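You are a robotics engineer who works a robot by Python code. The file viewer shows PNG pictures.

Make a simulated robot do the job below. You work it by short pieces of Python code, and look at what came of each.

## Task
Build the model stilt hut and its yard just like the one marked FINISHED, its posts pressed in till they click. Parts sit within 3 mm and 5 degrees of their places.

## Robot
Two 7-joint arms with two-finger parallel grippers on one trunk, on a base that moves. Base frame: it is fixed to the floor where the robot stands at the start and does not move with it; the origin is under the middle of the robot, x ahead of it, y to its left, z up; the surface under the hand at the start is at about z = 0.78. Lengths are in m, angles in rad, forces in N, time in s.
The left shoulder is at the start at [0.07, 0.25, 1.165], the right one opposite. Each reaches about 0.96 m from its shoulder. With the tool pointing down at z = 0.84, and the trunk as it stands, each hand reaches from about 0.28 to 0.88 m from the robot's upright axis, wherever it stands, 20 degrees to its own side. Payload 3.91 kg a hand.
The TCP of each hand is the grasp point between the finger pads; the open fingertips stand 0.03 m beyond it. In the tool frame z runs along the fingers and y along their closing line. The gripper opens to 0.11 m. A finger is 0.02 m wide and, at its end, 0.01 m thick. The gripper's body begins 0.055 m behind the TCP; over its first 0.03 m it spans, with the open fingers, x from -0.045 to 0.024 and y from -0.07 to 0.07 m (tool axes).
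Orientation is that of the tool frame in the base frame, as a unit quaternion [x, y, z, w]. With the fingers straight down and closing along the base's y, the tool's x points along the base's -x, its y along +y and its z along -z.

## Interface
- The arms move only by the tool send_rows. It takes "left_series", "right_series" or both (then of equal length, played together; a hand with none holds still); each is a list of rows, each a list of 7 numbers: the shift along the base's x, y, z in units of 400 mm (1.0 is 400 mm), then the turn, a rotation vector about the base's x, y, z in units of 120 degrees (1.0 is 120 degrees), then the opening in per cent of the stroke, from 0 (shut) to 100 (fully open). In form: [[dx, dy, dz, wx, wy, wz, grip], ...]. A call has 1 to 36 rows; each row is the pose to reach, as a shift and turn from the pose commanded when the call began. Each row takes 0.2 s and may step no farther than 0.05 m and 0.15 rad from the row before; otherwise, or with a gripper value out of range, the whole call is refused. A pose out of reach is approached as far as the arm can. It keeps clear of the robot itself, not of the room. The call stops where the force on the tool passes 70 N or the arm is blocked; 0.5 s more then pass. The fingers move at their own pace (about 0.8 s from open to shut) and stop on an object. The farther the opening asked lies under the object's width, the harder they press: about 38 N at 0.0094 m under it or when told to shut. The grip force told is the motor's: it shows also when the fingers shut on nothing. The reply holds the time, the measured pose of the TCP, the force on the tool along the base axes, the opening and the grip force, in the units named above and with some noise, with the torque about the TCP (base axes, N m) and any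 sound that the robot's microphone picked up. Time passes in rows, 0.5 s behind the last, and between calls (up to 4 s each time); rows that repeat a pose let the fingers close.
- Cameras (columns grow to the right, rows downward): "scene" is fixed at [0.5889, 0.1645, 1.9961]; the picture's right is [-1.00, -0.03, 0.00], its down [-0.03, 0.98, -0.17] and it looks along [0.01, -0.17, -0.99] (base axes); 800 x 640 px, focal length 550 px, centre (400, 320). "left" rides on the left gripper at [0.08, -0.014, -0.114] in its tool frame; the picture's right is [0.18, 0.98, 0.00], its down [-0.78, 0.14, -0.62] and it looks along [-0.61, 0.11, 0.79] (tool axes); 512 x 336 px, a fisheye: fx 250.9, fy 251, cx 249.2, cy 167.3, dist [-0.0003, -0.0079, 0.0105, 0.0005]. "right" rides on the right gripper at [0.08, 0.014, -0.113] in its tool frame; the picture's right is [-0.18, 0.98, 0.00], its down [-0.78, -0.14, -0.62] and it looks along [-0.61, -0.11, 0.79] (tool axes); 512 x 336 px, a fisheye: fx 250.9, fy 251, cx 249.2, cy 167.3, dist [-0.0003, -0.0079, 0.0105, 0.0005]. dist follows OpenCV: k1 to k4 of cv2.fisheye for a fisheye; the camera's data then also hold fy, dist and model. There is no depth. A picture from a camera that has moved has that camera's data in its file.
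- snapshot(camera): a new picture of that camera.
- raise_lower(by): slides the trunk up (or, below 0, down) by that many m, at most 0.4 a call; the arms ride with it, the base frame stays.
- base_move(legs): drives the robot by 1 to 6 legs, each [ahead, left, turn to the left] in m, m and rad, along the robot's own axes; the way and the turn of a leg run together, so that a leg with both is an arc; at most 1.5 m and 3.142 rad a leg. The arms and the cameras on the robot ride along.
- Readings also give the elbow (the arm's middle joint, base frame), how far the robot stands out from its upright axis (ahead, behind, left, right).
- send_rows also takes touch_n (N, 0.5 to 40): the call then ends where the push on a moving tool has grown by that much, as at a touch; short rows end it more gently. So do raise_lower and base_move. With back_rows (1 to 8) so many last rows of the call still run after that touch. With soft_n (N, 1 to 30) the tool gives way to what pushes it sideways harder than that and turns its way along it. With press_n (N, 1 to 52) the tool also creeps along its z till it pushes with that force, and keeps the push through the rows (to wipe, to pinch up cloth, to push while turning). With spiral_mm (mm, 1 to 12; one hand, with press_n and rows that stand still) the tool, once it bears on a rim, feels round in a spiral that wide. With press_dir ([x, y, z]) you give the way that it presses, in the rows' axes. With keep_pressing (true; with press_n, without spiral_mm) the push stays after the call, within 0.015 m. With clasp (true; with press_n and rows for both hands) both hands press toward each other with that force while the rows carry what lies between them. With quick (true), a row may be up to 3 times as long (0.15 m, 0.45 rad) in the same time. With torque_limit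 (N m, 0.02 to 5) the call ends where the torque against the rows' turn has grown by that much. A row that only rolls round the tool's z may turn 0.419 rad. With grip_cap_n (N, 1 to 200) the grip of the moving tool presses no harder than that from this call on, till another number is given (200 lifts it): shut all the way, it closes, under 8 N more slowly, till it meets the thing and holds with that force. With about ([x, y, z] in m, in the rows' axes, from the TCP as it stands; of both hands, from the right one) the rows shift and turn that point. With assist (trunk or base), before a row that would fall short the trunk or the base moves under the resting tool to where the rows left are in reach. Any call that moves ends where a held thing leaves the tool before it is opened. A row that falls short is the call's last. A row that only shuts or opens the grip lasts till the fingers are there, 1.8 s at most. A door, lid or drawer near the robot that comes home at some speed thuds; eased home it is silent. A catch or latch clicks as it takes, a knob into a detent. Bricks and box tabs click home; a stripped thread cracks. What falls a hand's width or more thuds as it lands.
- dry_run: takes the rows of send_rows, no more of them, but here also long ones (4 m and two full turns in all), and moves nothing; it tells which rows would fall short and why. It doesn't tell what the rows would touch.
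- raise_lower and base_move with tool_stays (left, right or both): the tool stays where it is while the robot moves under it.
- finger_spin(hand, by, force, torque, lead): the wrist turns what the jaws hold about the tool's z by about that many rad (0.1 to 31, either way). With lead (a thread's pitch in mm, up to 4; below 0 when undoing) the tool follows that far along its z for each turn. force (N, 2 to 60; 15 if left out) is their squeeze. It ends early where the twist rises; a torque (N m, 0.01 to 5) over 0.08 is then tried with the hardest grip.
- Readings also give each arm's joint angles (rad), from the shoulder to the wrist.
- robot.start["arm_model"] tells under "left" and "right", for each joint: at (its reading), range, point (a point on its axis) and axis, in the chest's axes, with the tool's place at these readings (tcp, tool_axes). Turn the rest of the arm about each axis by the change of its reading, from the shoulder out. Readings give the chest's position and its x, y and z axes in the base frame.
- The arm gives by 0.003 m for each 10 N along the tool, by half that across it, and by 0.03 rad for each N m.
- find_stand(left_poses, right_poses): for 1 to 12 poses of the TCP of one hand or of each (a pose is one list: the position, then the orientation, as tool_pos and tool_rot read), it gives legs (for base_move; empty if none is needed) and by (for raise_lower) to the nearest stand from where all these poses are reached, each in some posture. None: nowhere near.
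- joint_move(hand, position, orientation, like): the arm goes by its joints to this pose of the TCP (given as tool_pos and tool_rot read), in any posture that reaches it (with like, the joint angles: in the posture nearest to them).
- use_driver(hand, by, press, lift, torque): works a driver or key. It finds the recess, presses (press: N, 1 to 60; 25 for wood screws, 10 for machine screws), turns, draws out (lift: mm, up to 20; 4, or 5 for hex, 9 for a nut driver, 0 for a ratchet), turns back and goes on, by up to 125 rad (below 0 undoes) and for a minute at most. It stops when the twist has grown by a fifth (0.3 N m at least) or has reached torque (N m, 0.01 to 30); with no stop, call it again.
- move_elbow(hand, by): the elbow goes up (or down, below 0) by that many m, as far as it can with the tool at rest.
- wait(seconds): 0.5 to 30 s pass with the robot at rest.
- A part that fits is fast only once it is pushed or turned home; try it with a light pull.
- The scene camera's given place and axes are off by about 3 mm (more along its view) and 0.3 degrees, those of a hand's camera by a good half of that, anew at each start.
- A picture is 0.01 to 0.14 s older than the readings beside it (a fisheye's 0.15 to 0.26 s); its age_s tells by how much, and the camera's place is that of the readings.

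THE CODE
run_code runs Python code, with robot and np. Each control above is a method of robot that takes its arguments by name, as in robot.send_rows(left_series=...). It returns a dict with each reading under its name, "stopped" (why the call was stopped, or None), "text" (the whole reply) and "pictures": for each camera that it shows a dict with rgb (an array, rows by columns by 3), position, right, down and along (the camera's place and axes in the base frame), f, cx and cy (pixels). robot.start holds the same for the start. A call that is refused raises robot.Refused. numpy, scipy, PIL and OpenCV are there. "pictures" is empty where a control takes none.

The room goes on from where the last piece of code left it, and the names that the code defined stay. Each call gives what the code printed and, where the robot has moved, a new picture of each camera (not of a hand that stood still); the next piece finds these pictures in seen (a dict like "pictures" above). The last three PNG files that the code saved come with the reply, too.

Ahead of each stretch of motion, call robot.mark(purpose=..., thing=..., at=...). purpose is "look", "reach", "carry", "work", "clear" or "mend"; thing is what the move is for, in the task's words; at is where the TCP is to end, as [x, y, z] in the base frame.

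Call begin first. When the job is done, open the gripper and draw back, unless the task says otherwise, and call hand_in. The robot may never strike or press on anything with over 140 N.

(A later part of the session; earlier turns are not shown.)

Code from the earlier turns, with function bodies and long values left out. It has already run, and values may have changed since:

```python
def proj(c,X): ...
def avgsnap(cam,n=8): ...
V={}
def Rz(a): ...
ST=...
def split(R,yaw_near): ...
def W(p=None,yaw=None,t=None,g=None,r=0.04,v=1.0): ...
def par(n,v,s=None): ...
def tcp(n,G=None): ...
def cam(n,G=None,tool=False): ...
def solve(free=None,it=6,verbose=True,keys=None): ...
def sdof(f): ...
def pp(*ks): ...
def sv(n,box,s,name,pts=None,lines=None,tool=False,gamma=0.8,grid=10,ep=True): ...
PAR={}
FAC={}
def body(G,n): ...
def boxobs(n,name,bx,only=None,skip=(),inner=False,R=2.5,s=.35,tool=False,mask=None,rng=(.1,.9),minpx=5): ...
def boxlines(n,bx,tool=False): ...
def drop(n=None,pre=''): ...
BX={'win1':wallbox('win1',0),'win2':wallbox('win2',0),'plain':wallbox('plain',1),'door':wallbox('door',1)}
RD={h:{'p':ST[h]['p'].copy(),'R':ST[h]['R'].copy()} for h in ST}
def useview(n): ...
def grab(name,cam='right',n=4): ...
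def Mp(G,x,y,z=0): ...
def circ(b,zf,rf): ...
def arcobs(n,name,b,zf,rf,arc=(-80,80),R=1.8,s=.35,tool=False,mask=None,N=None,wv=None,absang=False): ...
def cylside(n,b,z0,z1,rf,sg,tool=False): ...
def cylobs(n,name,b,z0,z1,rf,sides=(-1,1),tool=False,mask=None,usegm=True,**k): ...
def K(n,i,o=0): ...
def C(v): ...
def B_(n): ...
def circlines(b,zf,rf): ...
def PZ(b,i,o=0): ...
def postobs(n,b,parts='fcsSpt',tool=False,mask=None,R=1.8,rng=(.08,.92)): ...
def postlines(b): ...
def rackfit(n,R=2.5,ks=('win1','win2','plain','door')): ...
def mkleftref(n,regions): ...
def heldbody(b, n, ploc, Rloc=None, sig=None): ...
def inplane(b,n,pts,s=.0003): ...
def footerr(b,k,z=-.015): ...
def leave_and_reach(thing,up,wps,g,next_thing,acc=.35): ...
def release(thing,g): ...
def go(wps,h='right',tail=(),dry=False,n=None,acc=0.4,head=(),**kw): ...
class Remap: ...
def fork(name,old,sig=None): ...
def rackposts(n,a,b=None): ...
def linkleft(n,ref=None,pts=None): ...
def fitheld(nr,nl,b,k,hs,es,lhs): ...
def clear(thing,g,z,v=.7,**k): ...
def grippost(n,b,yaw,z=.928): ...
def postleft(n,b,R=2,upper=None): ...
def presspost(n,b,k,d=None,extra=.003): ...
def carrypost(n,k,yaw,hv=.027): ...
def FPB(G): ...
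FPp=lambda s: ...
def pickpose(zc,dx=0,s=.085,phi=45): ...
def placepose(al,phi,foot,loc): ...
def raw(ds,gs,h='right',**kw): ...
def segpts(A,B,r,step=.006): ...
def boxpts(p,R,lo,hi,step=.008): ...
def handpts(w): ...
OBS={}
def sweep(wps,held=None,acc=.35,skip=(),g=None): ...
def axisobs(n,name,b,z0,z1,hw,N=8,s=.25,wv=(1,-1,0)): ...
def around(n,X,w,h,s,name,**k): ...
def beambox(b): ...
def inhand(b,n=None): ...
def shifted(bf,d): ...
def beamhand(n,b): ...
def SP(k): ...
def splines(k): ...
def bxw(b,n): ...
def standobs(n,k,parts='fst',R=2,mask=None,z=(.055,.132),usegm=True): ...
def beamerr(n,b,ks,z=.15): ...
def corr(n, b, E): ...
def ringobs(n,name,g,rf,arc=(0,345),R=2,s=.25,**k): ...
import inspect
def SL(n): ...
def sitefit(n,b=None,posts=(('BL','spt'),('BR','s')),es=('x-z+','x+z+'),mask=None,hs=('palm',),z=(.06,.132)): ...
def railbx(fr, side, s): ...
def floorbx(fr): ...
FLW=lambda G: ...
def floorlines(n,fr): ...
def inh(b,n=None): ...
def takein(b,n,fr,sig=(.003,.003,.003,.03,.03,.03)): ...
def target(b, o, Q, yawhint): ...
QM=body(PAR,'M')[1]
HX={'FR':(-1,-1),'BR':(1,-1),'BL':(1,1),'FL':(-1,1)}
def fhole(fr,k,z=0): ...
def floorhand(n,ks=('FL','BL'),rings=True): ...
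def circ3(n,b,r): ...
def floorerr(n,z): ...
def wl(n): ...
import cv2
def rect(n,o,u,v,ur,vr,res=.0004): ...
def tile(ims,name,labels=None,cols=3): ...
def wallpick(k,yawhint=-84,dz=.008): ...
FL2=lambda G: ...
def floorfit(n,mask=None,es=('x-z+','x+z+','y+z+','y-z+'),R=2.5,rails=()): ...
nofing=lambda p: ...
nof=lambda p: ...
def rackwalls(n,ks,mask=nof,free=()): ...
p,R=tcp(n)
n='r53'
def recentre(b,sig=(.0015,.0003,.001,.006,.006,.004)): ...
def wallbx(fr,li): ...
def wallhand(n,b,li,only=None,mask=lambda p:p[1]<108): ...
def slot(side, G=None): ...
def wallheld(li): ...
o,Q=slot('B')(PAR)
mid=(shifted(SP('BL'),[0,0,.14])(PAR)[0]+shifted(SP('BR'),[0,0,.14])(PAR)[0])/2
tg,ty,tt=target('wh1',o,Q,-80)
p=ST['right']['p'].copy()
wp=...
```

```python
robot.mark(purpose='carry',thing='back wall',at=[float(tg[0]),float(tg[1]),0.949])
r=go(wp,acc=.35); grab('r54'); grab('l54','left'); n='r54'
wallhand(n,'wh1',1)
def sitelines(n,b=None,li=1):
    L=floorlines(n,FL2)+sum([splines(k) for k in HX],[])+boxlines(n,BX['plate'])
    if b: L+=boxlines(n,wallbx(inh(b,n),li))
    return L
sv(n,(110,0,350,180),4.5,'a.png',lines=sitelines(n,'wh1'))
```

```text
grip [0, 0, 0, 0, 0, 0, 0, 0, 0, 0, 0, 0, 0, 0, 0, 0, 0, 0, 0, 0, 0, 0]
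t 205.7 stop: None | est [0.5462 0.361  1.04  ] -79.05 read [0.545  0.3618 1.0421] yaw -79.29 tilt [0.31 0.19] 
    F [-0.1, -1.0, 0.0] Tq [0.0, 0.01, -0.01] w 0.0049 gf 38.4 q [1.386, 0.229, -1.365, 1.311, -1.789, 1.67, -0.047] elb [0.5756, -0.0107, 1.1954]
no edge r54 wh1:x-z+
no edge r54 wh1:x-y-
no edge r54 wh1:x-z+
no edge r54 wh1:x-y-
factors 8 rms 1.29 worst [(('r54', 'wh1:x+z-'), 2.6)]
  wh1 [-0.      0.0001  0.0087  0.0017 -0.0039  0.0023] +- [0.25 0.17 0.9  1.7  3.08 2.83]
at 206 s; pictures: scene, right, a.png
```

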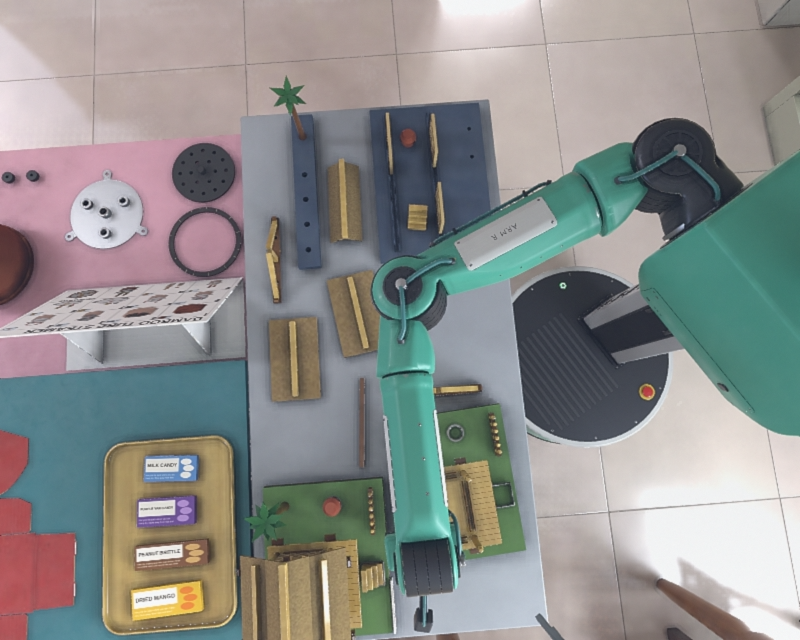

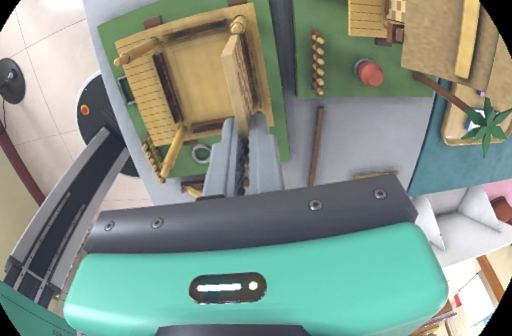

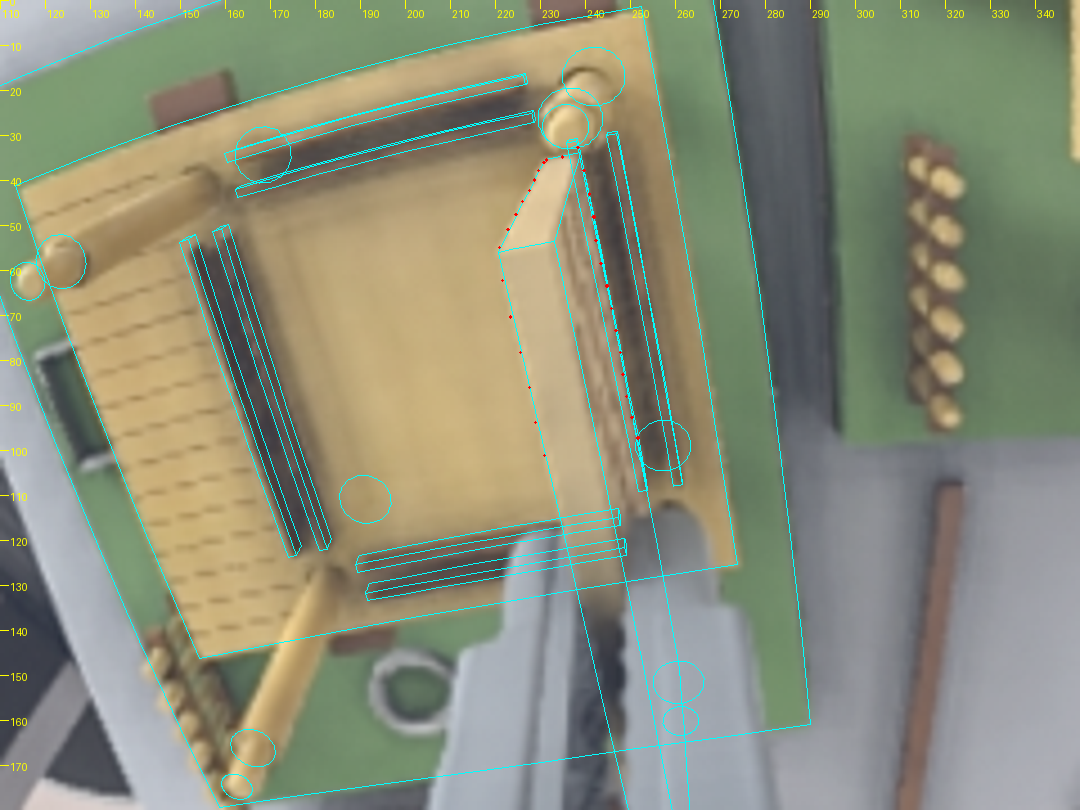

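```python
def corners(bx):
    p,Q,lo,hi=bx(PAR); return np.array([p+Q@np.array([x,y,z]) for x in(lo[0],hi[0]) for y in(lo[1],hi[1]) for z in(lo[2],hi[2])])
def densebox(bx,N=6):
    p,Q,lo,hi=bx(PAR); g=np.linspace(0,1,N); return np.array([p+Q@(lo+(hi-lo)*np.array(c)) for t in g for c in[(t,a,b) for a in(0,1) for b in(0,1)]+[(a,t,b) for a in(0,1) for b in(0,1)]+[(a,b,t) for a in(0,1) for b in(0,1)]])
def postpts(k,z0=.058,z1=.157):
    o,Q=SP(k)(PAR); return np.array([o+Q@np.array([.006*np.cos(a),.006*np.sin(a),z]) for a in np.linspace(0,6.28,10) for z in np.linspace(z0,z1,4)])
def occmask(n,sets,dil=3,hand=True):
    M=np.zeros((336,512),np.uint8); c=cam(n); sets=list(sets)
    if hand and V[n]['cam']=='right':
        p,R=tcp(n); w=V[n]['w']/2
        for sg in(-1,1):
            sets.append(np.array([p+R@np.array([x,sg*y,z]) for x in(-.011,.011) for y,z in((w,.031),(w+.011,.031),(w+.019,.012),(w+.019,-.055),(w,-.055))]))
        cv2.fillPoly(M,[np.array([(60,336),(62,290),(84,250),(86,214),(180,200),(396,172),(418,220),(450,290),(450,336)],np.int32)],1)
    for S in sets:
        uv=proj(c,S); uv=uv[np.isfinite(uv).all(1)]; cv2.fillConvexPoly(M,cv2.convexHull(np.round(uv).astype(np.int32)),1)
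    if V[n]['cam']!='scene': M[np.asarray(V[n]['rgb']).sum(2)<12]=1
    M=cv2.dilate(M,np.ones((2*dil+1,2*dil+1),np.uint8))
    return lambda p: 1<p[0]<510 and 1<p[1]<334 and not M[int(round(p[1])),int(round(p[0]))]
PLACED={}
import io,contextlib
def quiet(f,*a,**k):
    with contextlib.redirect_stdout(io.StringIO()): return f(*a,**k)
def hutfit(n,held=(),free=(),posts=True,verbose=True):
    held=list(held); W_=[densebox(b) for b in PLACED.values()]
    for it in range(3):
        R_=3 if it==0 else 2; P_={k:postpts(k) for k in HX}
        beams=[np.array([Mp(PAR,sx*.052+dx,y,z) for dx in(-.011,.011) for y in(-.092,.092) for z in(.043,.051)]) for sx in(-1,1)]
        fen=np.array([Mp(PAR,x,y,z) for x in(-.145,-.118) for y in(-.175,-.07) for z in(0,.045)])
        drop(n,'fl2'); drop(n,'plate')
        quiet(floorfit,n,mask=occmask(n,held+W_+list(P_.values())),R=R_)
        quiet(boxobs,n,'plate',BX['plate'],only=['x-z+','x+z+','y-z+','y+z+'],R=R_,rng=(.03,.97),mask=occmask(n,held+W_+list(P_.values())+beams+[fen,densebox(floorbx(FL2))]))
        if posts:
            for k in HX:
                drop(n,'T'+k); m=occmask(n,held+[P_[j] for j in HX if j!=k],dil=2)
                uv=proj(cam(n),[shifted(SP(k),[0,0,.156])(PAR)[0]])[0]
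                if m(uv): quiet(arcobs,n,'T'+k,SP(k),K('pd',7,-.001),K('pd',6),(115,245),R=2,mask=m,s=.7)
        solve(free=['T:'+n]+list(free),verbose=verbose and it==2)
def wallerr(n,b,side,li):
    out=[]
    for s in(1,-1):
        y,sd=sdof(lambda G:body(G,'fl2')[1].T@(shifted(inh(b,n),[s*G['wdim'][li]/2*(1 if (inh(b,n)(PAR)[1][:,0]@slot(side)(PAR)[1][:,0])>0 else -1),0,-G['wdim'][3]])(G)[0]-shifted(slot(side),[s*G['wdim'][li]/2,0,-G['wdim'][3]])(G)[0])); print('foot end',s,(y*1000).round(2),(sd*1000).round(2)); out.append(y)
    print('tcp',tcp(n)[0],'est',ST['right']['p'],'yaw',split(tcp(n)[1],ST['right']['yaw']),ST['right']['yaw'])
    return np.array(out)
n='r54'; drop(n,'wh1:x+z-'); solve(free=['wh1'],verbose=False)
hutfit(n,[densebox(wallbx(inh('wh1',n),1))],free=['fl2']); pp('fl2'); E=wallerr(n,'wh1','B',1)
sv(n,(80,0,350,190),4,'a.png',lines=sitelines(n,'wh1'))
```

```text
factors 15 rms 0.64 worst []
  fl2 [0.4955 0.3514 0.8638 0.0033 0.0021 0.1873] +- [0.17 0.18 0.27 3.25 3.36 2.07]
foot end 1 [-1.7   2.37 91.18] [0.44 0.46 0.55]
foot end -1 [-2.17  2.38 91.29] [0.43 0.46 0.46]
tcp [0.5448 0.3626 1.0416] est [0.5462 0.361  1.04  ] yaw (np.float64(-79.39475619891739), array([0.0069, 0.0035, 0.    ])) -79.05109936839125
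at 206 s; pictures: a.png
```

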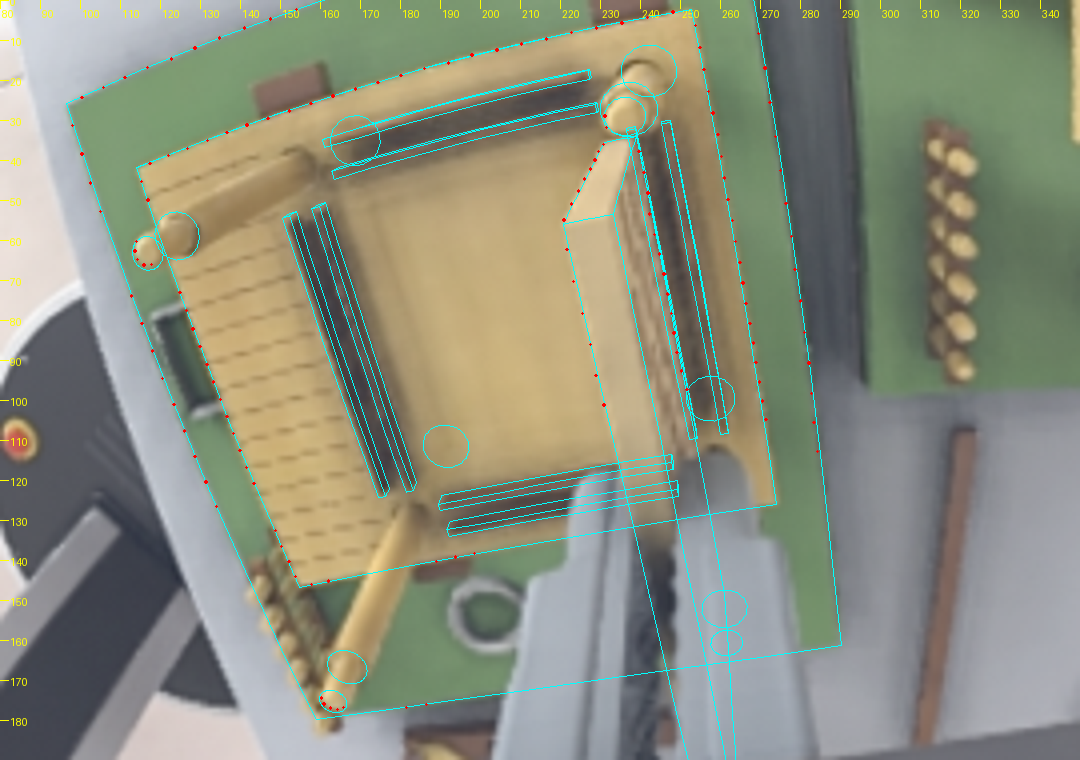

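```python
s=ST['right']; p=s['p'].copy(); q=p+QM@np.array([.0003,-.0015,0]); yaw=s['yaw']; t=s['t']
wp=[W([q[0],q[1],p[2]-.003],yaw,t=t,v=.05,r=.001),W([q[0],q[1],p[2]-.014],yaw,t=t,v=.08,r=.002),W([q[0],q[1],p[2]-.080],yaw,t=t,v=.25)]
r=go(wp,touch_n=3); grab('r55'); n='r55'
hutfit(n,[densebox(wallbx(inh('wh1',n),1))],free=['fl2']); pp('fl2'); E=wallerr(n,'wh1','B',1)
sv(n,(190,0,290,125),8,'a.png',lines=sitelines(n,'wh1'))
```

```text
grip [0, 0, 0, 0, 0, 0, 0, 0, 0, 0, 0]
t 209.8 stop: None | est [0.5468 0.3596 0.96  ] -79.05 read [0.5467 0.3613 0.9623] yaw -79.29 tilt [0.47 0.21] 
    F [0.5, -0.5, -1.0] Tq [0.0, 0.0, 0.01] w 0.0049 gf 37.7 q [1.292, 0.223, -1.422, 1.271, -1.857, 1.56, -0.072] elb [0.5679, -0.0129, 1.1619]
factors 16 rms 0.65 worst [(('r51', 'fl2:x-z+'), 1.5)]
  fl2 [0.4956 0.3514 0.8637 0.0035 0.0027 0.187 ] +- [0.13 0.14 0.24 2.85 2.82 1.65]
foot end 1 [-1.96 -0.85 11.77] [0.18 0.23 0.48]
foot end -1 [-2.33 -0.85 11.9 ] [0.2  0.23 0.41]
tcp [0.545  0.3597 0.9621] est [0.5468 0.3596 0.96  ] yaw (np.float64(-79.36231507630752), array([0.007, 0.003, 0.   ])) -79.05109936839125
at 210 s; pictures: scene, right, a.png
```

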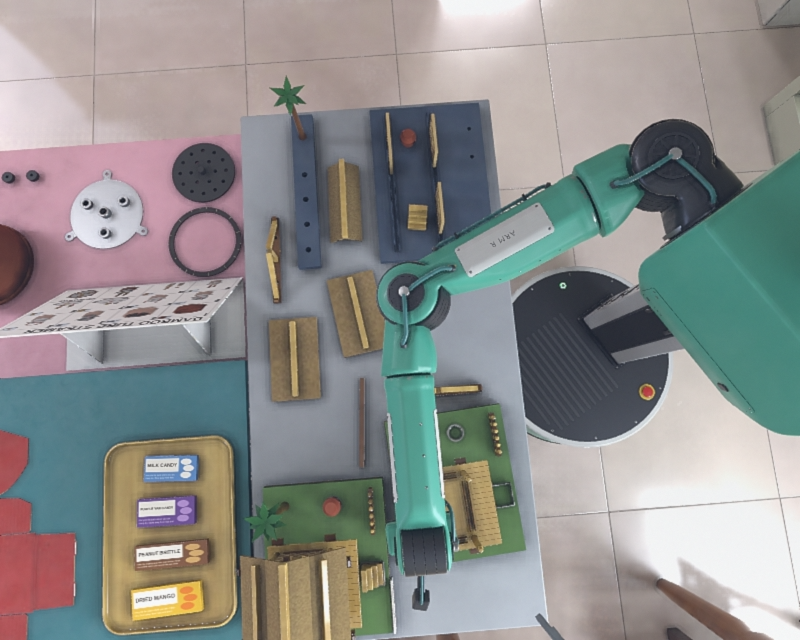

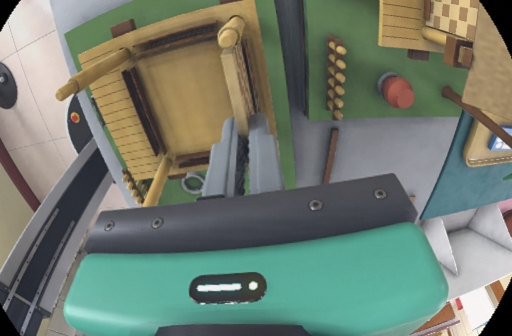

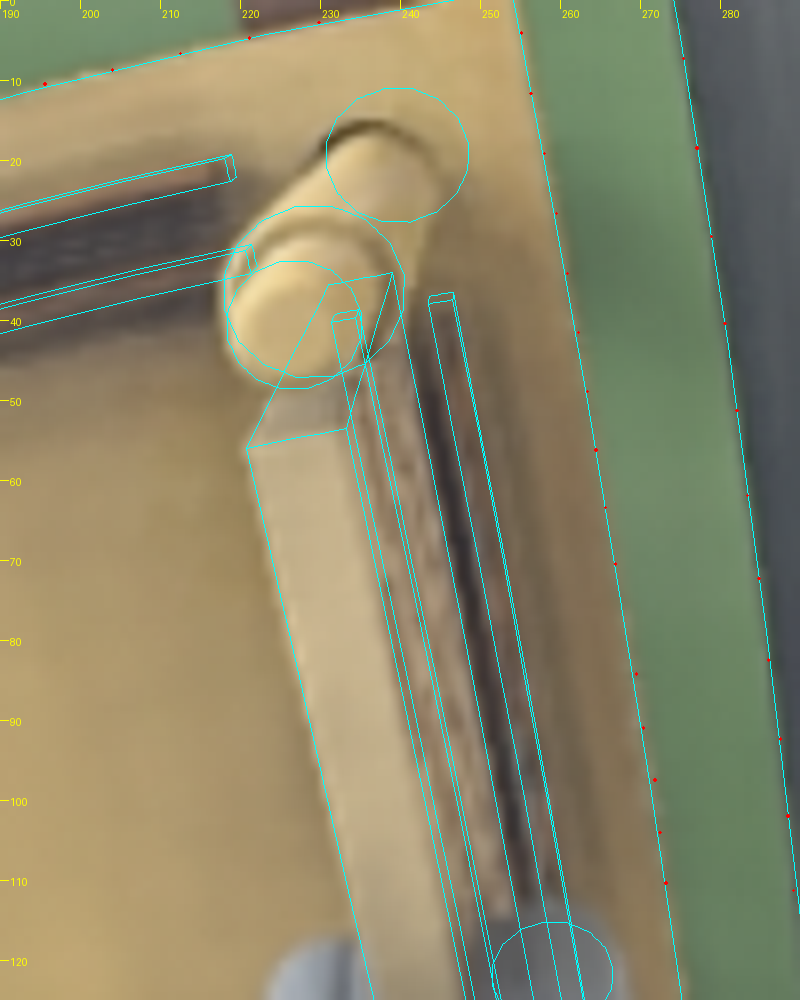

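```python
def wallin(E,side,extra=.004,tn=4,gain=1.):
    s=ST['right']; p=s['p'].copy(); Qf=body(PAR,'fl2')[1]; e=E.mean(0); ax=0 if side in'FB' else 1
    d=np.zeros(3); d[ax]=-e[ax]*gain; d[1-ax]=-e[1-ax]*.5
    L_=PAR['wdim'][1 if side in'FB' else 0]; dy=np.degrees((E[0,0]-E[1,0])/L_ if side in'FB' else -(E[0,1]-E[1,1])/L_)
    q=p+Qf@d; yaw=s['yaw']+dy; t=s['t']; z1=p[2]-max(e[2]-.0085,0); print('shift',(d*1000).round(2),'dyaw',round(dy,2))
    return go([W([q[0],q[1],z1],yaw,t=t,v=.04,r=.0005),W([q[0],q[1],p[2]-e[2]-extra],yaw,t=t,v=.045)],touch_n=tn)
z0=RD['right']['p'][2]; r=wallin(E,'B'); print('went down',z0-RD['right']['p'][2])
```

```text
shift [2.14 0.43 0.  ] dyaw 0.2
grip [0, 0, 0, 0, 0, 0, 0, 0, 0]
t 212.0 stop: stopped in row 9 (right hand): the force on the tool changed by as much as was asked; the commanded pose now lies on the row's line, as far along as the tool got | est [0.5482 0.362  0.9499] -78.80 read [0.5482 0.362  0.9499] yaw -78.80 tilt [0.22 0.27] 
    F [-0.7, -0.2, 0.7] Tq [-0.02, 0.08, -0.03] w 0.0049 gf 37.7 q [1.279, 0.216, -1.431, 1.246, -1.862, 1.543, -0.094] elb [0.5644, -0.0111, 1.1545]
   > stopped in row 9 (right hand): the force on the tool changed by as much as was asked; the commanded pose now lies on the row's line, as far along as the tool got
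went down 0.012400000000000078
at 212 s; pictures: scene, right
```

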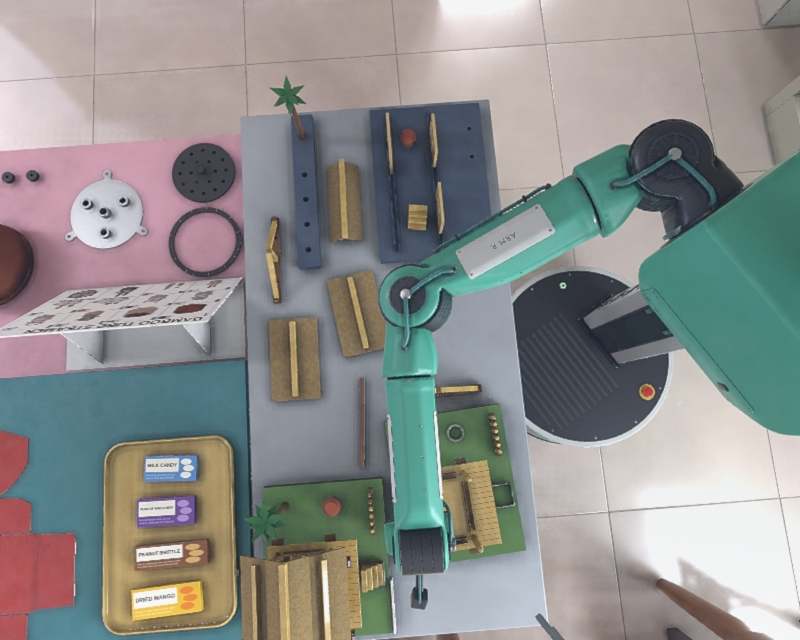

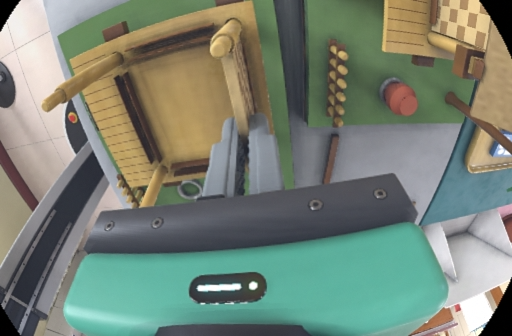

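```python
grab('r56'); n='r56'
hutfit(n,[densebox(wallbx(inh('wh1',n),1))],free=['fl2']); E=wallerr(n,'wh1','B',1)
def placed(side,li):
    PLACED[side]=wallbx(slot(side),li); OBS['wall'+side]=np.c_[np.array([slot(side)(PAR)[0]+slot(side)(PAR)[1]@np.array([x,0,z]) for x in np.linspace(-1,1,14)*(PAR['wdim'][li]/2-.003) for z in np.linspace(-.075,-.003,10)]),np.full(140,.003)]
placed('B',1)
p=ST['right']['p'].copy(); pk,yp=wallpick('win1'); print(pk,yp)
wp=[W([p[0],p[1],0.985],ST['right']['yaw'],g=26,v=.6,r=.01),W([p[0],p[1]-.005,1.025],-80,g=26,r=.03),W([.53,.15,1.025],-82,r=.06),W([pk[0],pk[1]+.0,.965],yp,r=.035),W(pk,yp,g=26,v=.4)]
go(wp,dry=True,head=[26]); sweep(wp,g=.028)
```

```text
factors 21 rms 0.86 worst [(('r51', 'fl2:x-z+'), 2.0), (('r56', 'fl2:y-z+'), 1.7)]
foot end 1 [ 0.08  0.33 -0.52] [0.14 0.19 0.45]
foot end -1 [ 0.43  0.33 -0.28] [0.18 0.19 0.39]
tcp [0.5474 0.3616 0.9498] est [0.5482 0.362  0.9499] yaw (np.float64(-78.95548536757394), array([0.0042, 0.005 , 0.    ])) -78.8044825606204
[ 0.5126 -0.283   0.8863] -83.59195104766981
22 rows: every row is in reach
22 rows; nearest: [((0.01, 1), ('hand', 'wallB')), ((0.011, 19), ('hand', 'win1')), ((0.032, 4), ('hand', 'postBR')), ((0.046, 0), ('hand', 'postBL'))]
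at 212 s; pictures: scene
```

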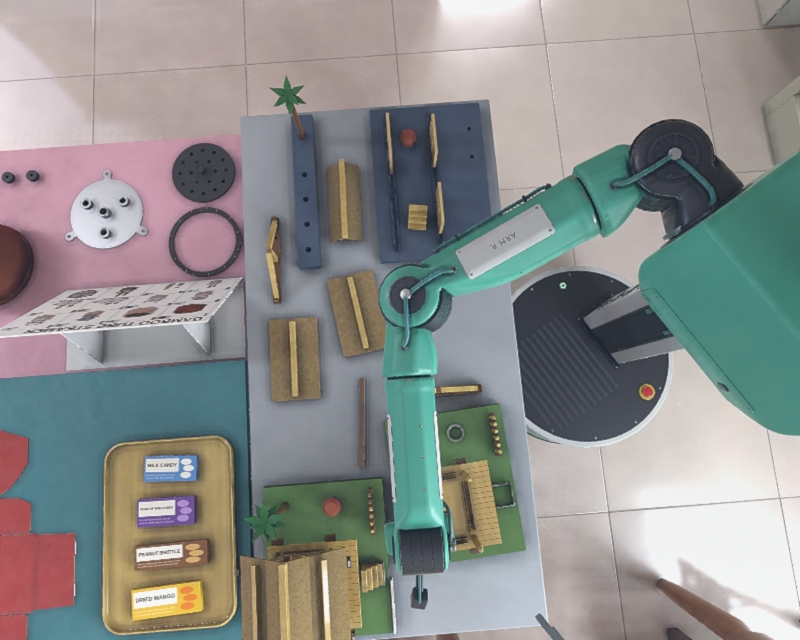

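```python
useview('r56')
r=clear('back wall',26,1.0,v=.7,yaw=ST['right']['yaw'])
p=ST['right']['p'].copy()
wp=[W([p[0],p[1]-.01,1.025],-80,g=26,r=.02),W([.53,.15,1.025],-82,r=.06),W([pk[0],pk[1]+.0,.965],yp,r=.035),W(pk,yp,g=26,v=.4)]
robot.mark(purpose='reach',thing='left window wall',at=[float(x) for x in pk])
r=go(wp); grab('r57'); n='r57'
rackwalls(n,['win1'])
p,R=tcp(n); o,Q=body(PAR,'win1'); print(p,R.T@(o-p),(R.T@Q).round(4),split(R,-84))
sv(n,(130,0,400,220),4,'a.png',lines=wl(n))
```

```text
grip [26, 26, 26, 26]
t 213.5 stop: None | est [0.5474 0.3616 1.    ] -78.96 read [0.5492 0.3622 0.9982] yaw -78.80 tilt [0.13 0.34] 
    F [-0.2, 0.2, -0.5] Tq [0.02, 0.01, -0.01] w 0.0286 gf 0.0 q [1.34, 0.229, -1.4, 1.286, -1.817, 1.613, -0.073] elb [0.5713, -0.0122, 1.18]
grip [26, 26, 26, 26, 26, 26, 26, 26, 26, 26, 26, 26, 26, 26, 26, 26, 26, 26, 26, 26]
t 218.6 stop: None | est [ 0.5126 -0.283   0.8863] -83.59 read [ 0.5119 -0.2815  0.8857] yaw -83.35 tilt [ 0.41 -0.06] 
    F [0.3, 0.1, -0.6] Tq [0.01, 0.02, -0.01] w 0.0286 gf 0.1 q [0.918, 1.834, -1.737, 2.283, -2.037, 0.866, -0.424] elb [0.409, -0.5452, 1.3206]
no edge r57 win1:x-z+
no edge r57 win1:x-z+
factors 3 rms 0.78 worst []
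[ 0.5118 -0.2832  0.886 ] [0.0001 0.0007 0.0077] [[ 1.      0.0035  0.0071]
 [ 0.0035 -1.     -0.    ]
 [ 0.0071  0.     -1.    ]] (np.float64(-83.39092558648575), array([ 0.0069, -0.0011,  0.    ]))
at 219 s; pictures: scene, right, a.png
```

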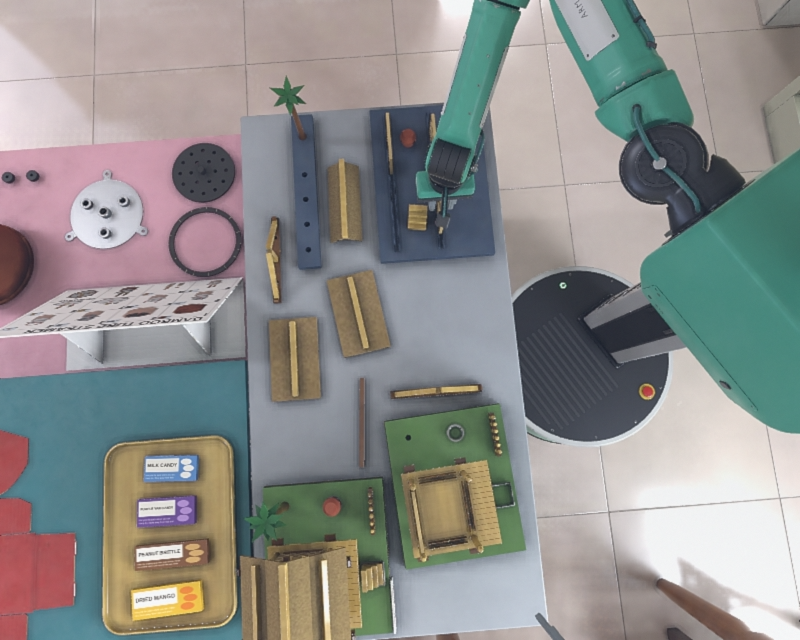

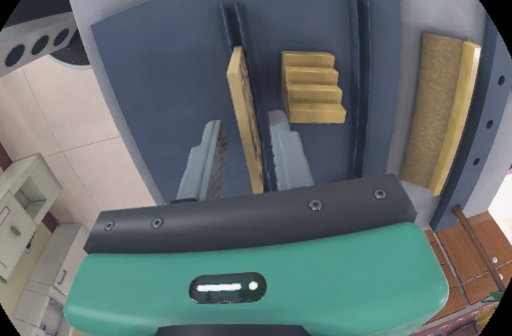

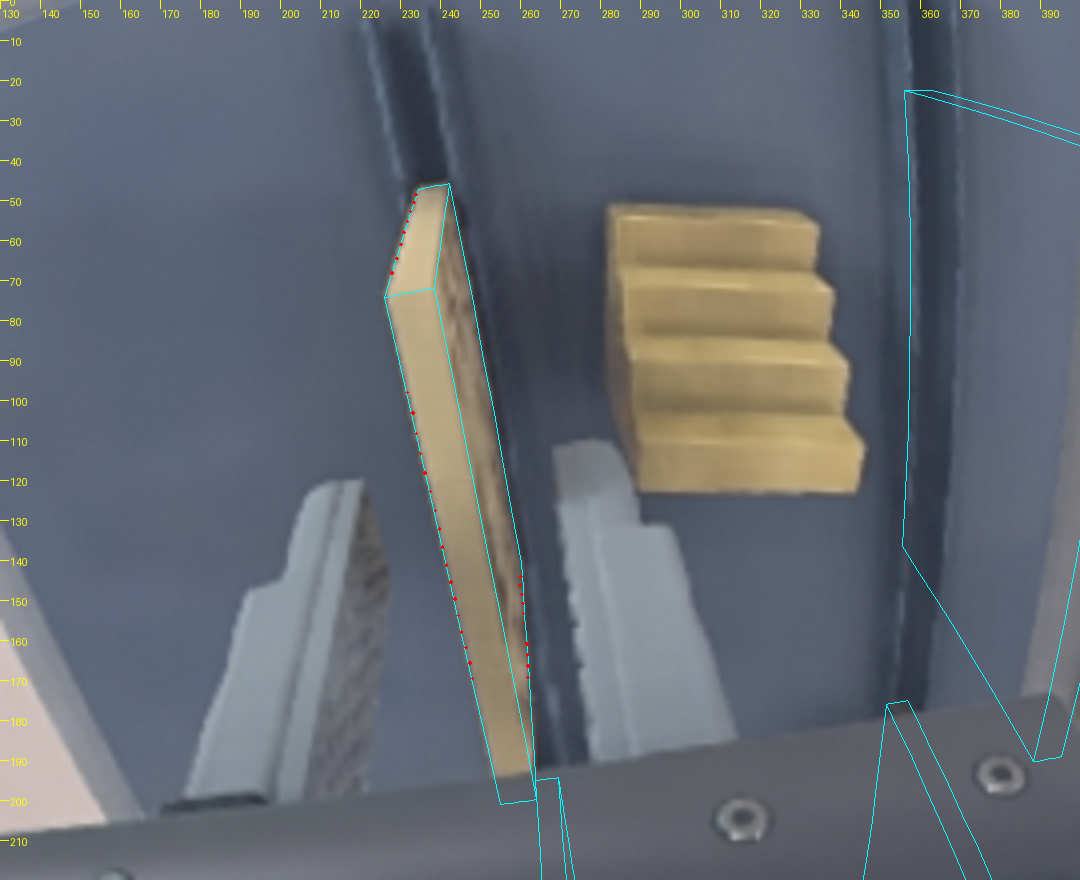

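```python
useview('r57'); r=raw([[0,0,0]],[0]); grab('r58'); n='r58'
takein('wh2','r57',lambda G:body(G,'win1')); recentre('wh2'); wallhand(n,'wh2',0)
OBS.pop('win1')
o,Q=slot('L')(PAR); mid=(shifted(SP('BL'),[0,0,.14])(PAR)[0]+shifted(SP('FL'),[0,0,.14])(PAR)[0])/2; print(o,mid)
def walltarget(b,side,yawhint):
    o,Q=slot(side)(PAR); best=None
    for f in(0,180):
        Qq=Rz(np.degrees(PAR['fl2'][5])+(90 if side in'FB' else 0)+f); tg,ty,tt=target(b,o,Qq,yawhint)
        if best is None or abs(ty-yawhint)<abs(best[1]-yawhint): best=(tg,ty,tt)
    return best
for yh in(10,-170):
    tg,ty,tt=walltarget('wh2','L',yh); print(tg,ty,tt); tg[2]=1.040; p=ST['right']['p'].copy()
    wp=[W([p[0],p[1],.905],ST['right']['yaw'],v=.3,r=.005),W([p[0],p[1],.99],ST['right']['yaw'],v=.8,r=.03),W([.53,.05,1.085],(ty-84)/2,r=.08),W([tg[0],tg[1],1.085],ty,r=.025),W(tg,ty,v=.25)]
    go(wp,dry=True,acc=.35); sweep(wp,wallheld(0),g=.006)
sv(n,(190,15,290,125),8,'a.png',lines=boxlines(n,wallbx(inh('wh2',n),0)))
```

```text
t 219.2 stop: None | est [ 0.5118 -0.2832  0.886 ] -83.39 read [ 0.5121 -0.2814  0.8858] yaw -83.35 tilt [0.4 0.1] 
    F [-0.5, -0.4, 0.8] Tq [0.01, 0.02, 0.0] w 0.0045 gf 38.1 q [0.918, 1.834, -1.737, 2.281, -2.035, 0.867, -0.424] elb [0.409, -0.5452, 1.3206]
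wh2 [ 0.0001  0.0007  0.0077 -0.     -0.0071  0.0035] [[1.0, 0.0, 0.0], [0.0, -1.0, -0.0], [0.0, 0.0, -1.0]]
no edge r58 wh2:x-z+
no edge r58 wh2:x-y-
no edge r58 wh2:x-z+
no edge r58 wh2:x-y-
factors 4 rms 0.64 worst []
  wh2 [-0.0011  0.0001  0.0076 -0.0035 -0.0072  0.0009] +- [0.34 0.17 0.89 2.12 4.11 3.23]
[0.4845 0.4122 0.9418] [0.4847 0.4118 0.9449]
[0.4835 0.412  0.9494] 10.790523338396087 [-0.0048  0.0064  0.    ]
24 rows: every row is in reach
24 rows; nearest: [((0.0, 23), ('held', 'postFL')), ((0.003, 23), ('held', 'postBL')), ((0.018, 23), ('held', 'wallB')), ((0.036, 16), ('held', 'postFR')), ((0.04, 17), ('held', 'postBR'))]
[0.4855 0.4125 0.9494] -169.20947666160393 [ 0.0048 -0.0064  0.    ]
24 rows: every row is in reach
24 rows; nearest: [((0.0, 23), ('held', 'postBL')), ((0.003, 23), ('held', 'postFL')), ((0.017, 23), ('held', 'wallB')), ((0.036, 17), ('held', 'postFR')), ((0.04, 16), ('held', 'postBR'))]
at 219 s; pictures: scene, right, a.png
```

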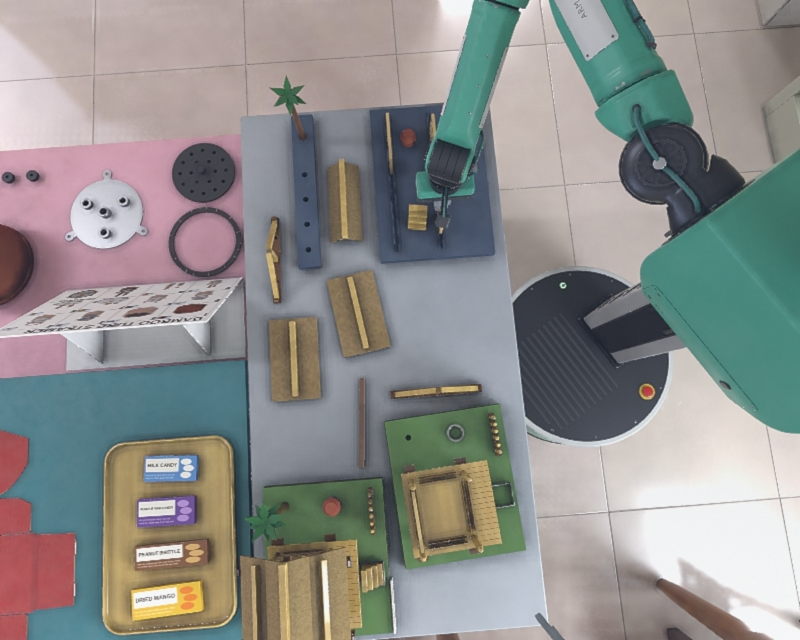

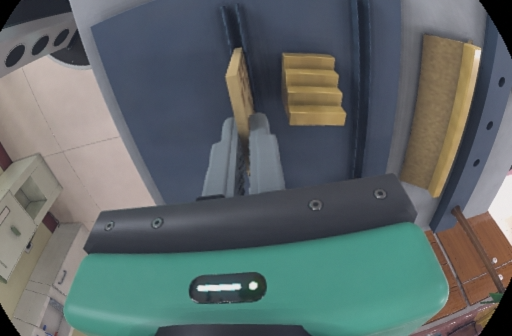

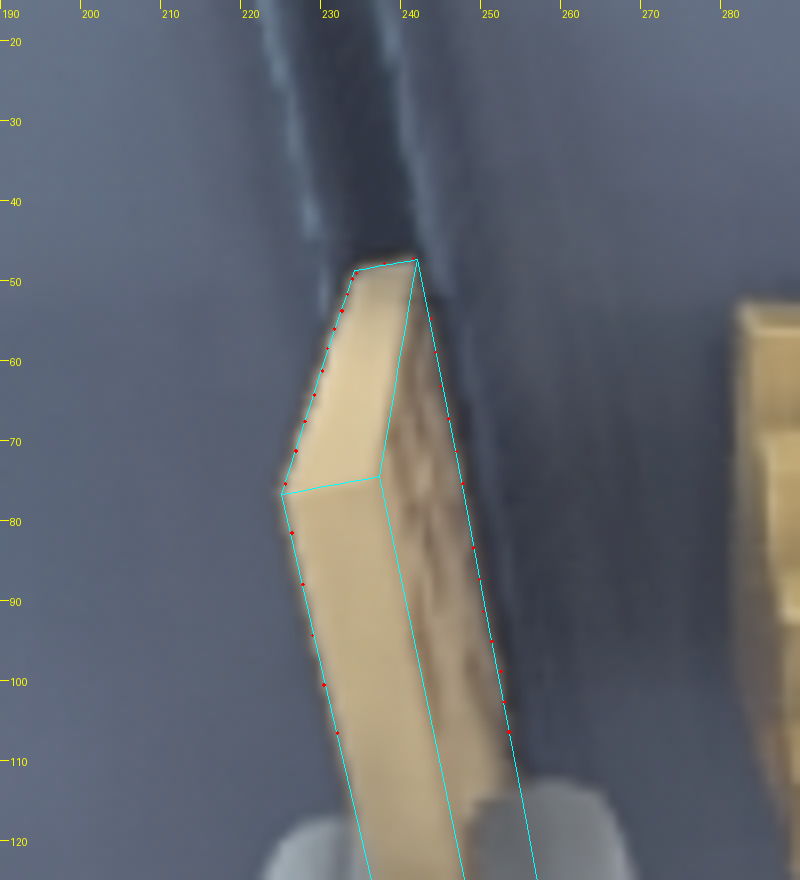

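```python
def shiftpx(a,b,box):
    A=np.asarray(a,float).mean(2)[box[1]:box[3],box[0]:box[2]].astype(np.float32); B=np.asarray(b,float).mean(2)[box[1]:box[3],box[0]:box[2]].astype(np.float32)
    w=np.eye(2,3,dtype=np.float32); cv2.findTransformECC(A,B,w,cv2.MOTION_TRANSLATION,(3,100,1e-6),None,1); return w[:,2].round(2)
s1=robot.snapshot(camera='right'); print({k:v for k,v in s1['pictures']['right'].items() if k!='rgb'}, s1.get('t'))
im=s1['pictures']['right']['rgb']
for box in((275,40,350,125),(400,25,490,120),(60,100,180,200)):
    print(shiftpx(V['r57']['rgb'],V['r58']['rgb'],box),shiftpx(V['r58']['rgb'],im,box),shiftpx(V['r52']['rgb'],V['r53']['rgb'],box))
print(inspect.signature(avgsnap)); print(V['r57'].keys(), V['r57'].get('age_s'), V['r58'].get('age_s'))
```

```text
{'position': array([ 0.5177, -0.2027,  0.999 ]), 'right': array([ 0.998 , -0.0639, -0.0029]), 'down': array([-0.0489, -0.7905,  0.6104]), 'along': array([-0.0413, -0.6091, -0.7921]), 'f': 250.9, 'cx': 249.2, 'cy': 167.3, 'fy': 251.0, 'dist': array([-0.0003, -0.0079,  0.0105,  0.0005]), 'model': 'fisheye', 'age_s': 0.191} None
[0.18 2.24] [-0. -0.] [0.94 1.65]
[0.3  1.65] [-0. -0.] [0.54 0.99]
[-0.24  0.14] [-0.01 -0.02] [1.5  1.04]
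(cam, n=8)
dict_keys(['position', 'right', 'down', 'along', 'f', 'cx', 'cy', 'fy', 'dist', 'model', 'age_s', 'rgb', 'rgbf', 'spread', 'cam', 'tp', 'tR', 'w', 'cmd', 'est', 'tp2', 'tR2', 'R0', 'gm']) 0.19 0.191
at 219 s; pictures: none, as the robot has not moved
```

```python
s=ST['right']; s['p']=s['p']+np.array([0,.0010,0])
tg,ty,tt=walltarget('wh2','L',10); tg[2]=1.040; tg[:2]+=np.array([-.0005,0]); p=s['p'].copy()
wp=[W([p[0],p[1],.905],s['yaw'],v=.3,r=.005),W([p[0],p[1],.99],s['yaw'],v=.8,r=.03),W([.53,.05,1.085],(ty-84)/2,r=.08),W([tg[0],tg[1],1.085],ty,r=.025),W(tg,ty,v=.2)]
robot.mark(purpose='carry',thing='left window wall',at=[float(tg[0]),float(tg[1]),0.949])
r=go(wp,acc=.35); grab('r59'); n='r59'
wallhand(n,'wh2',0,only=['y-z-','y+z+','x+y+'])
hutfit(n,[densebox(wallbx(inh('wh2',n),0))],free=['fl2']); pp('fl2'); E=wallerr(n,'wh2','L',0)
sv(n,(80,0,350,190),4,'a.png',lines=sitelines(n,'wh2',0)+boxlines(n,PLACED['B']))
```

```text
grip [0, 0, 0, 0, 0, 0, 0, 0, 0, 0, 0, 0, 0, 0, 0, 0, 0, 0, 0, 0, 0, 0, 0, 0]
t 224.9 stop: None | est [0.483 0.412 1.04 ] 10.79 read [0.4842 0.4119 1.0398] yaw 10.67 tilt [0.34 0.03] 
    F [-0.8, 0.9, 0.0] Tq [0.0, -0.04, -0.01] w 0.0045 gf 38.0 q [1.431, 0.079, -1.45, 1.232, -1.744, 1.62, -1.529] elb [0.5423, 0.0412, 1.2142]
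factors 7 rms 1.06 worst [(('r59', 'wh2:y+z+'), 1.6)]
  wh2 [-0.0011  0.0002  0.0079  0.0002 -0.0083  0.0017] +- [0.31 0.16 0.89 1.73 3.62 3.05]
factors 25 rms 0.82 worst [(('r51', 'fl2:x-z+'), 2.0), (('r56', 'fl2:y-z+'), 1.7), (('r59', 'TFL'), 1.5)]
  fl2 [0.4958 0.3514 0.8637 0.0022 0.0031 0.1875] +- [0.09 0.1  0.22 2.56 2.33 1.27]
foot end 1 [ 0.75  1.15 90.51] [0.35 0.34 0.51]
foot end -1 [ 0.76  1.57 89.37] [0.35 0.32 0.46]
tcp [0.4833 0.4126 1.0396] est [0.483 0.412 1.04 ] yaw (np.float64(10.578999039477164), array([ 0.0067, -0.0001,  0.    ])) 10.790523338396065
at 225 s; pictures: scene, right, a.png
```

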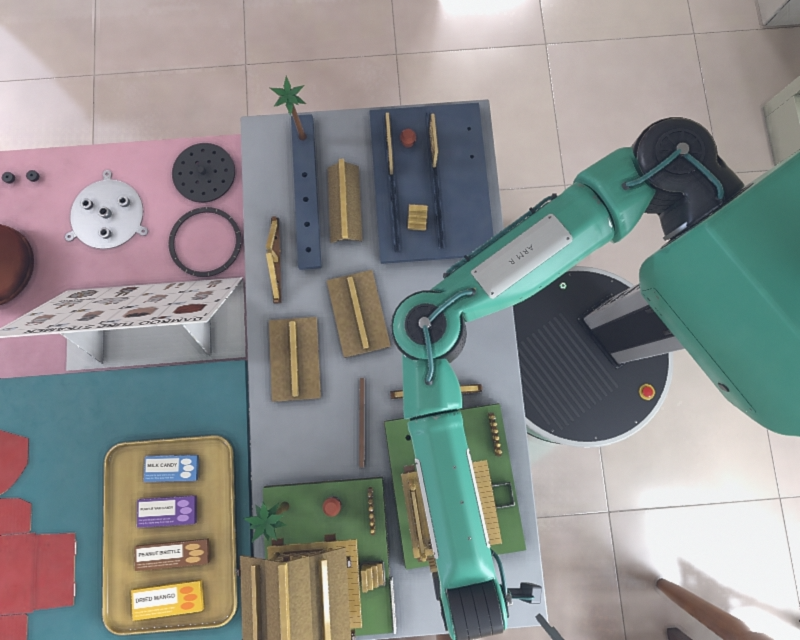

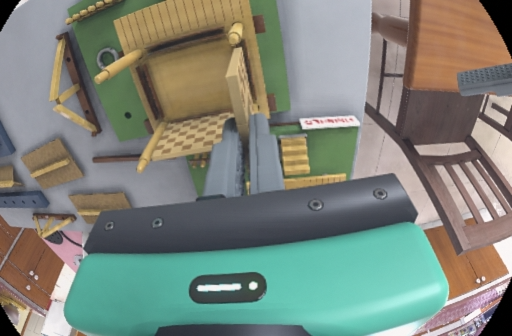

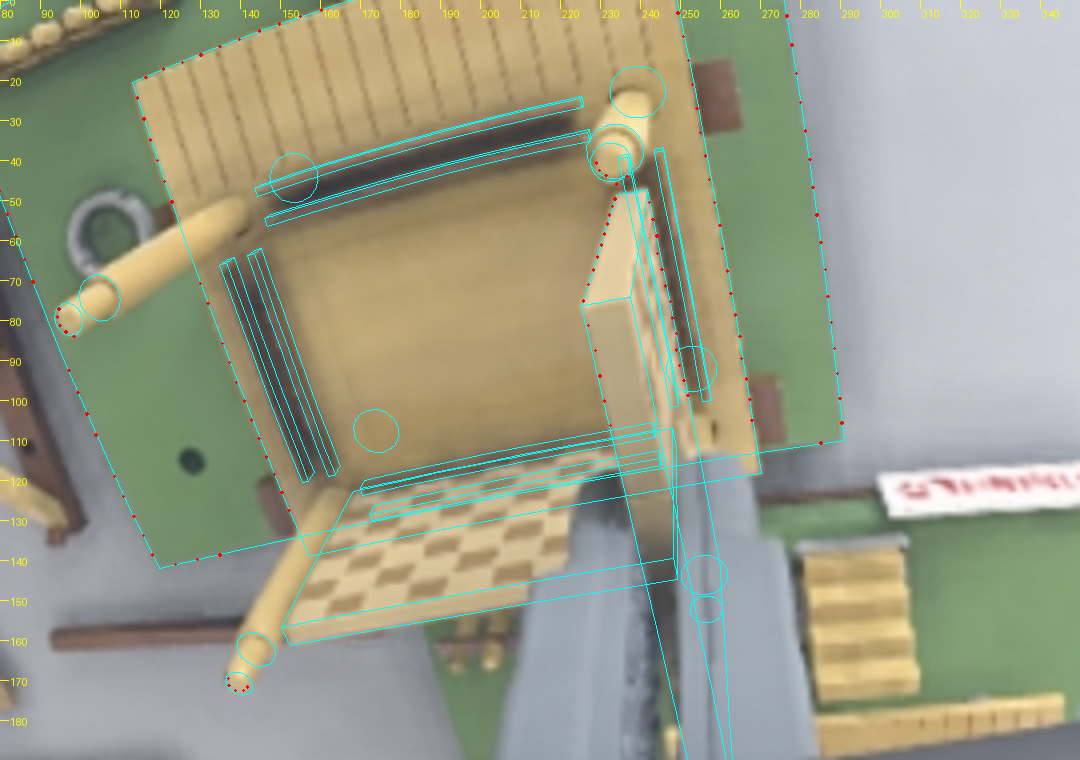

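```python
def walldown(n,b,side,li,d,dz=None,nn=None):
    s=ST['right']; p=s['p'].copy(); q=p+QM@np.r_[d,0]; yaw=s['yaw']; t=s['t']
    wp=[W([q[0],q[1],p[2]-.003],yaw,t=t,v=.06,r=.001),W([q[0],q[1],p[2]-.013],yaw,t=t,v=.09,r=.002),W([q[0],q[1],p[2]-dz],yaw,t=t,v=.25)]
    r=go(wp,touch_n=3); grab(nn)
    hutfit(nn,[densebox(wallbx(inh(b,nn),li))],free=['fl2']); E=wallerr(nn,b,side,li)
    sv(nn,(190,0,290,125),8,'a.png',lines=sitelines(nn,b,li)); return E
E=walldown('r59','wh2','L',0,[-.0005,-.0007],.0795,'r60')
```

```text
grip [0, 0, 0, 0, 0, 0, 0, 0, 0, 0]
t 228.8 stop: None | est [0.4826 0.4112 0.9605] 10.79 read [0.4829 0.4104 0.9614] yaw 10.67 tilt [0.23 0.02] 
    F [-0.1, 0.3, 0.1] Tq [-0.02, 0.0, 0.01] w 0.0045 gf 38.2 q [1.337, 0.072, -1.513, 1.192, -1.806, 1.515, -1.55] elb [0.5359, 0.0398, 1.1779]
factors 26 rms 0.75 worst [(('r51', 'fl2:x-z+'), 2.0), (('r56', 'fl2:y-z+'), 1.7)]
foot end 1 [ 0.23 -1.87 11.55] [0.23 0.19 0.44]
foot end -1 [ 0.23 -1.51 10.49] [0.23 0.15 0.39]
tcp [0.4831 0.4098 0.9607] est [0.4826 0.4112 0.9605] yaw (np.float64(10.61921308460855), array([0.0041, 0.0001, 0.    ])) 10.790523338396065
at 229 s; pictures: scene, right, a.png
```

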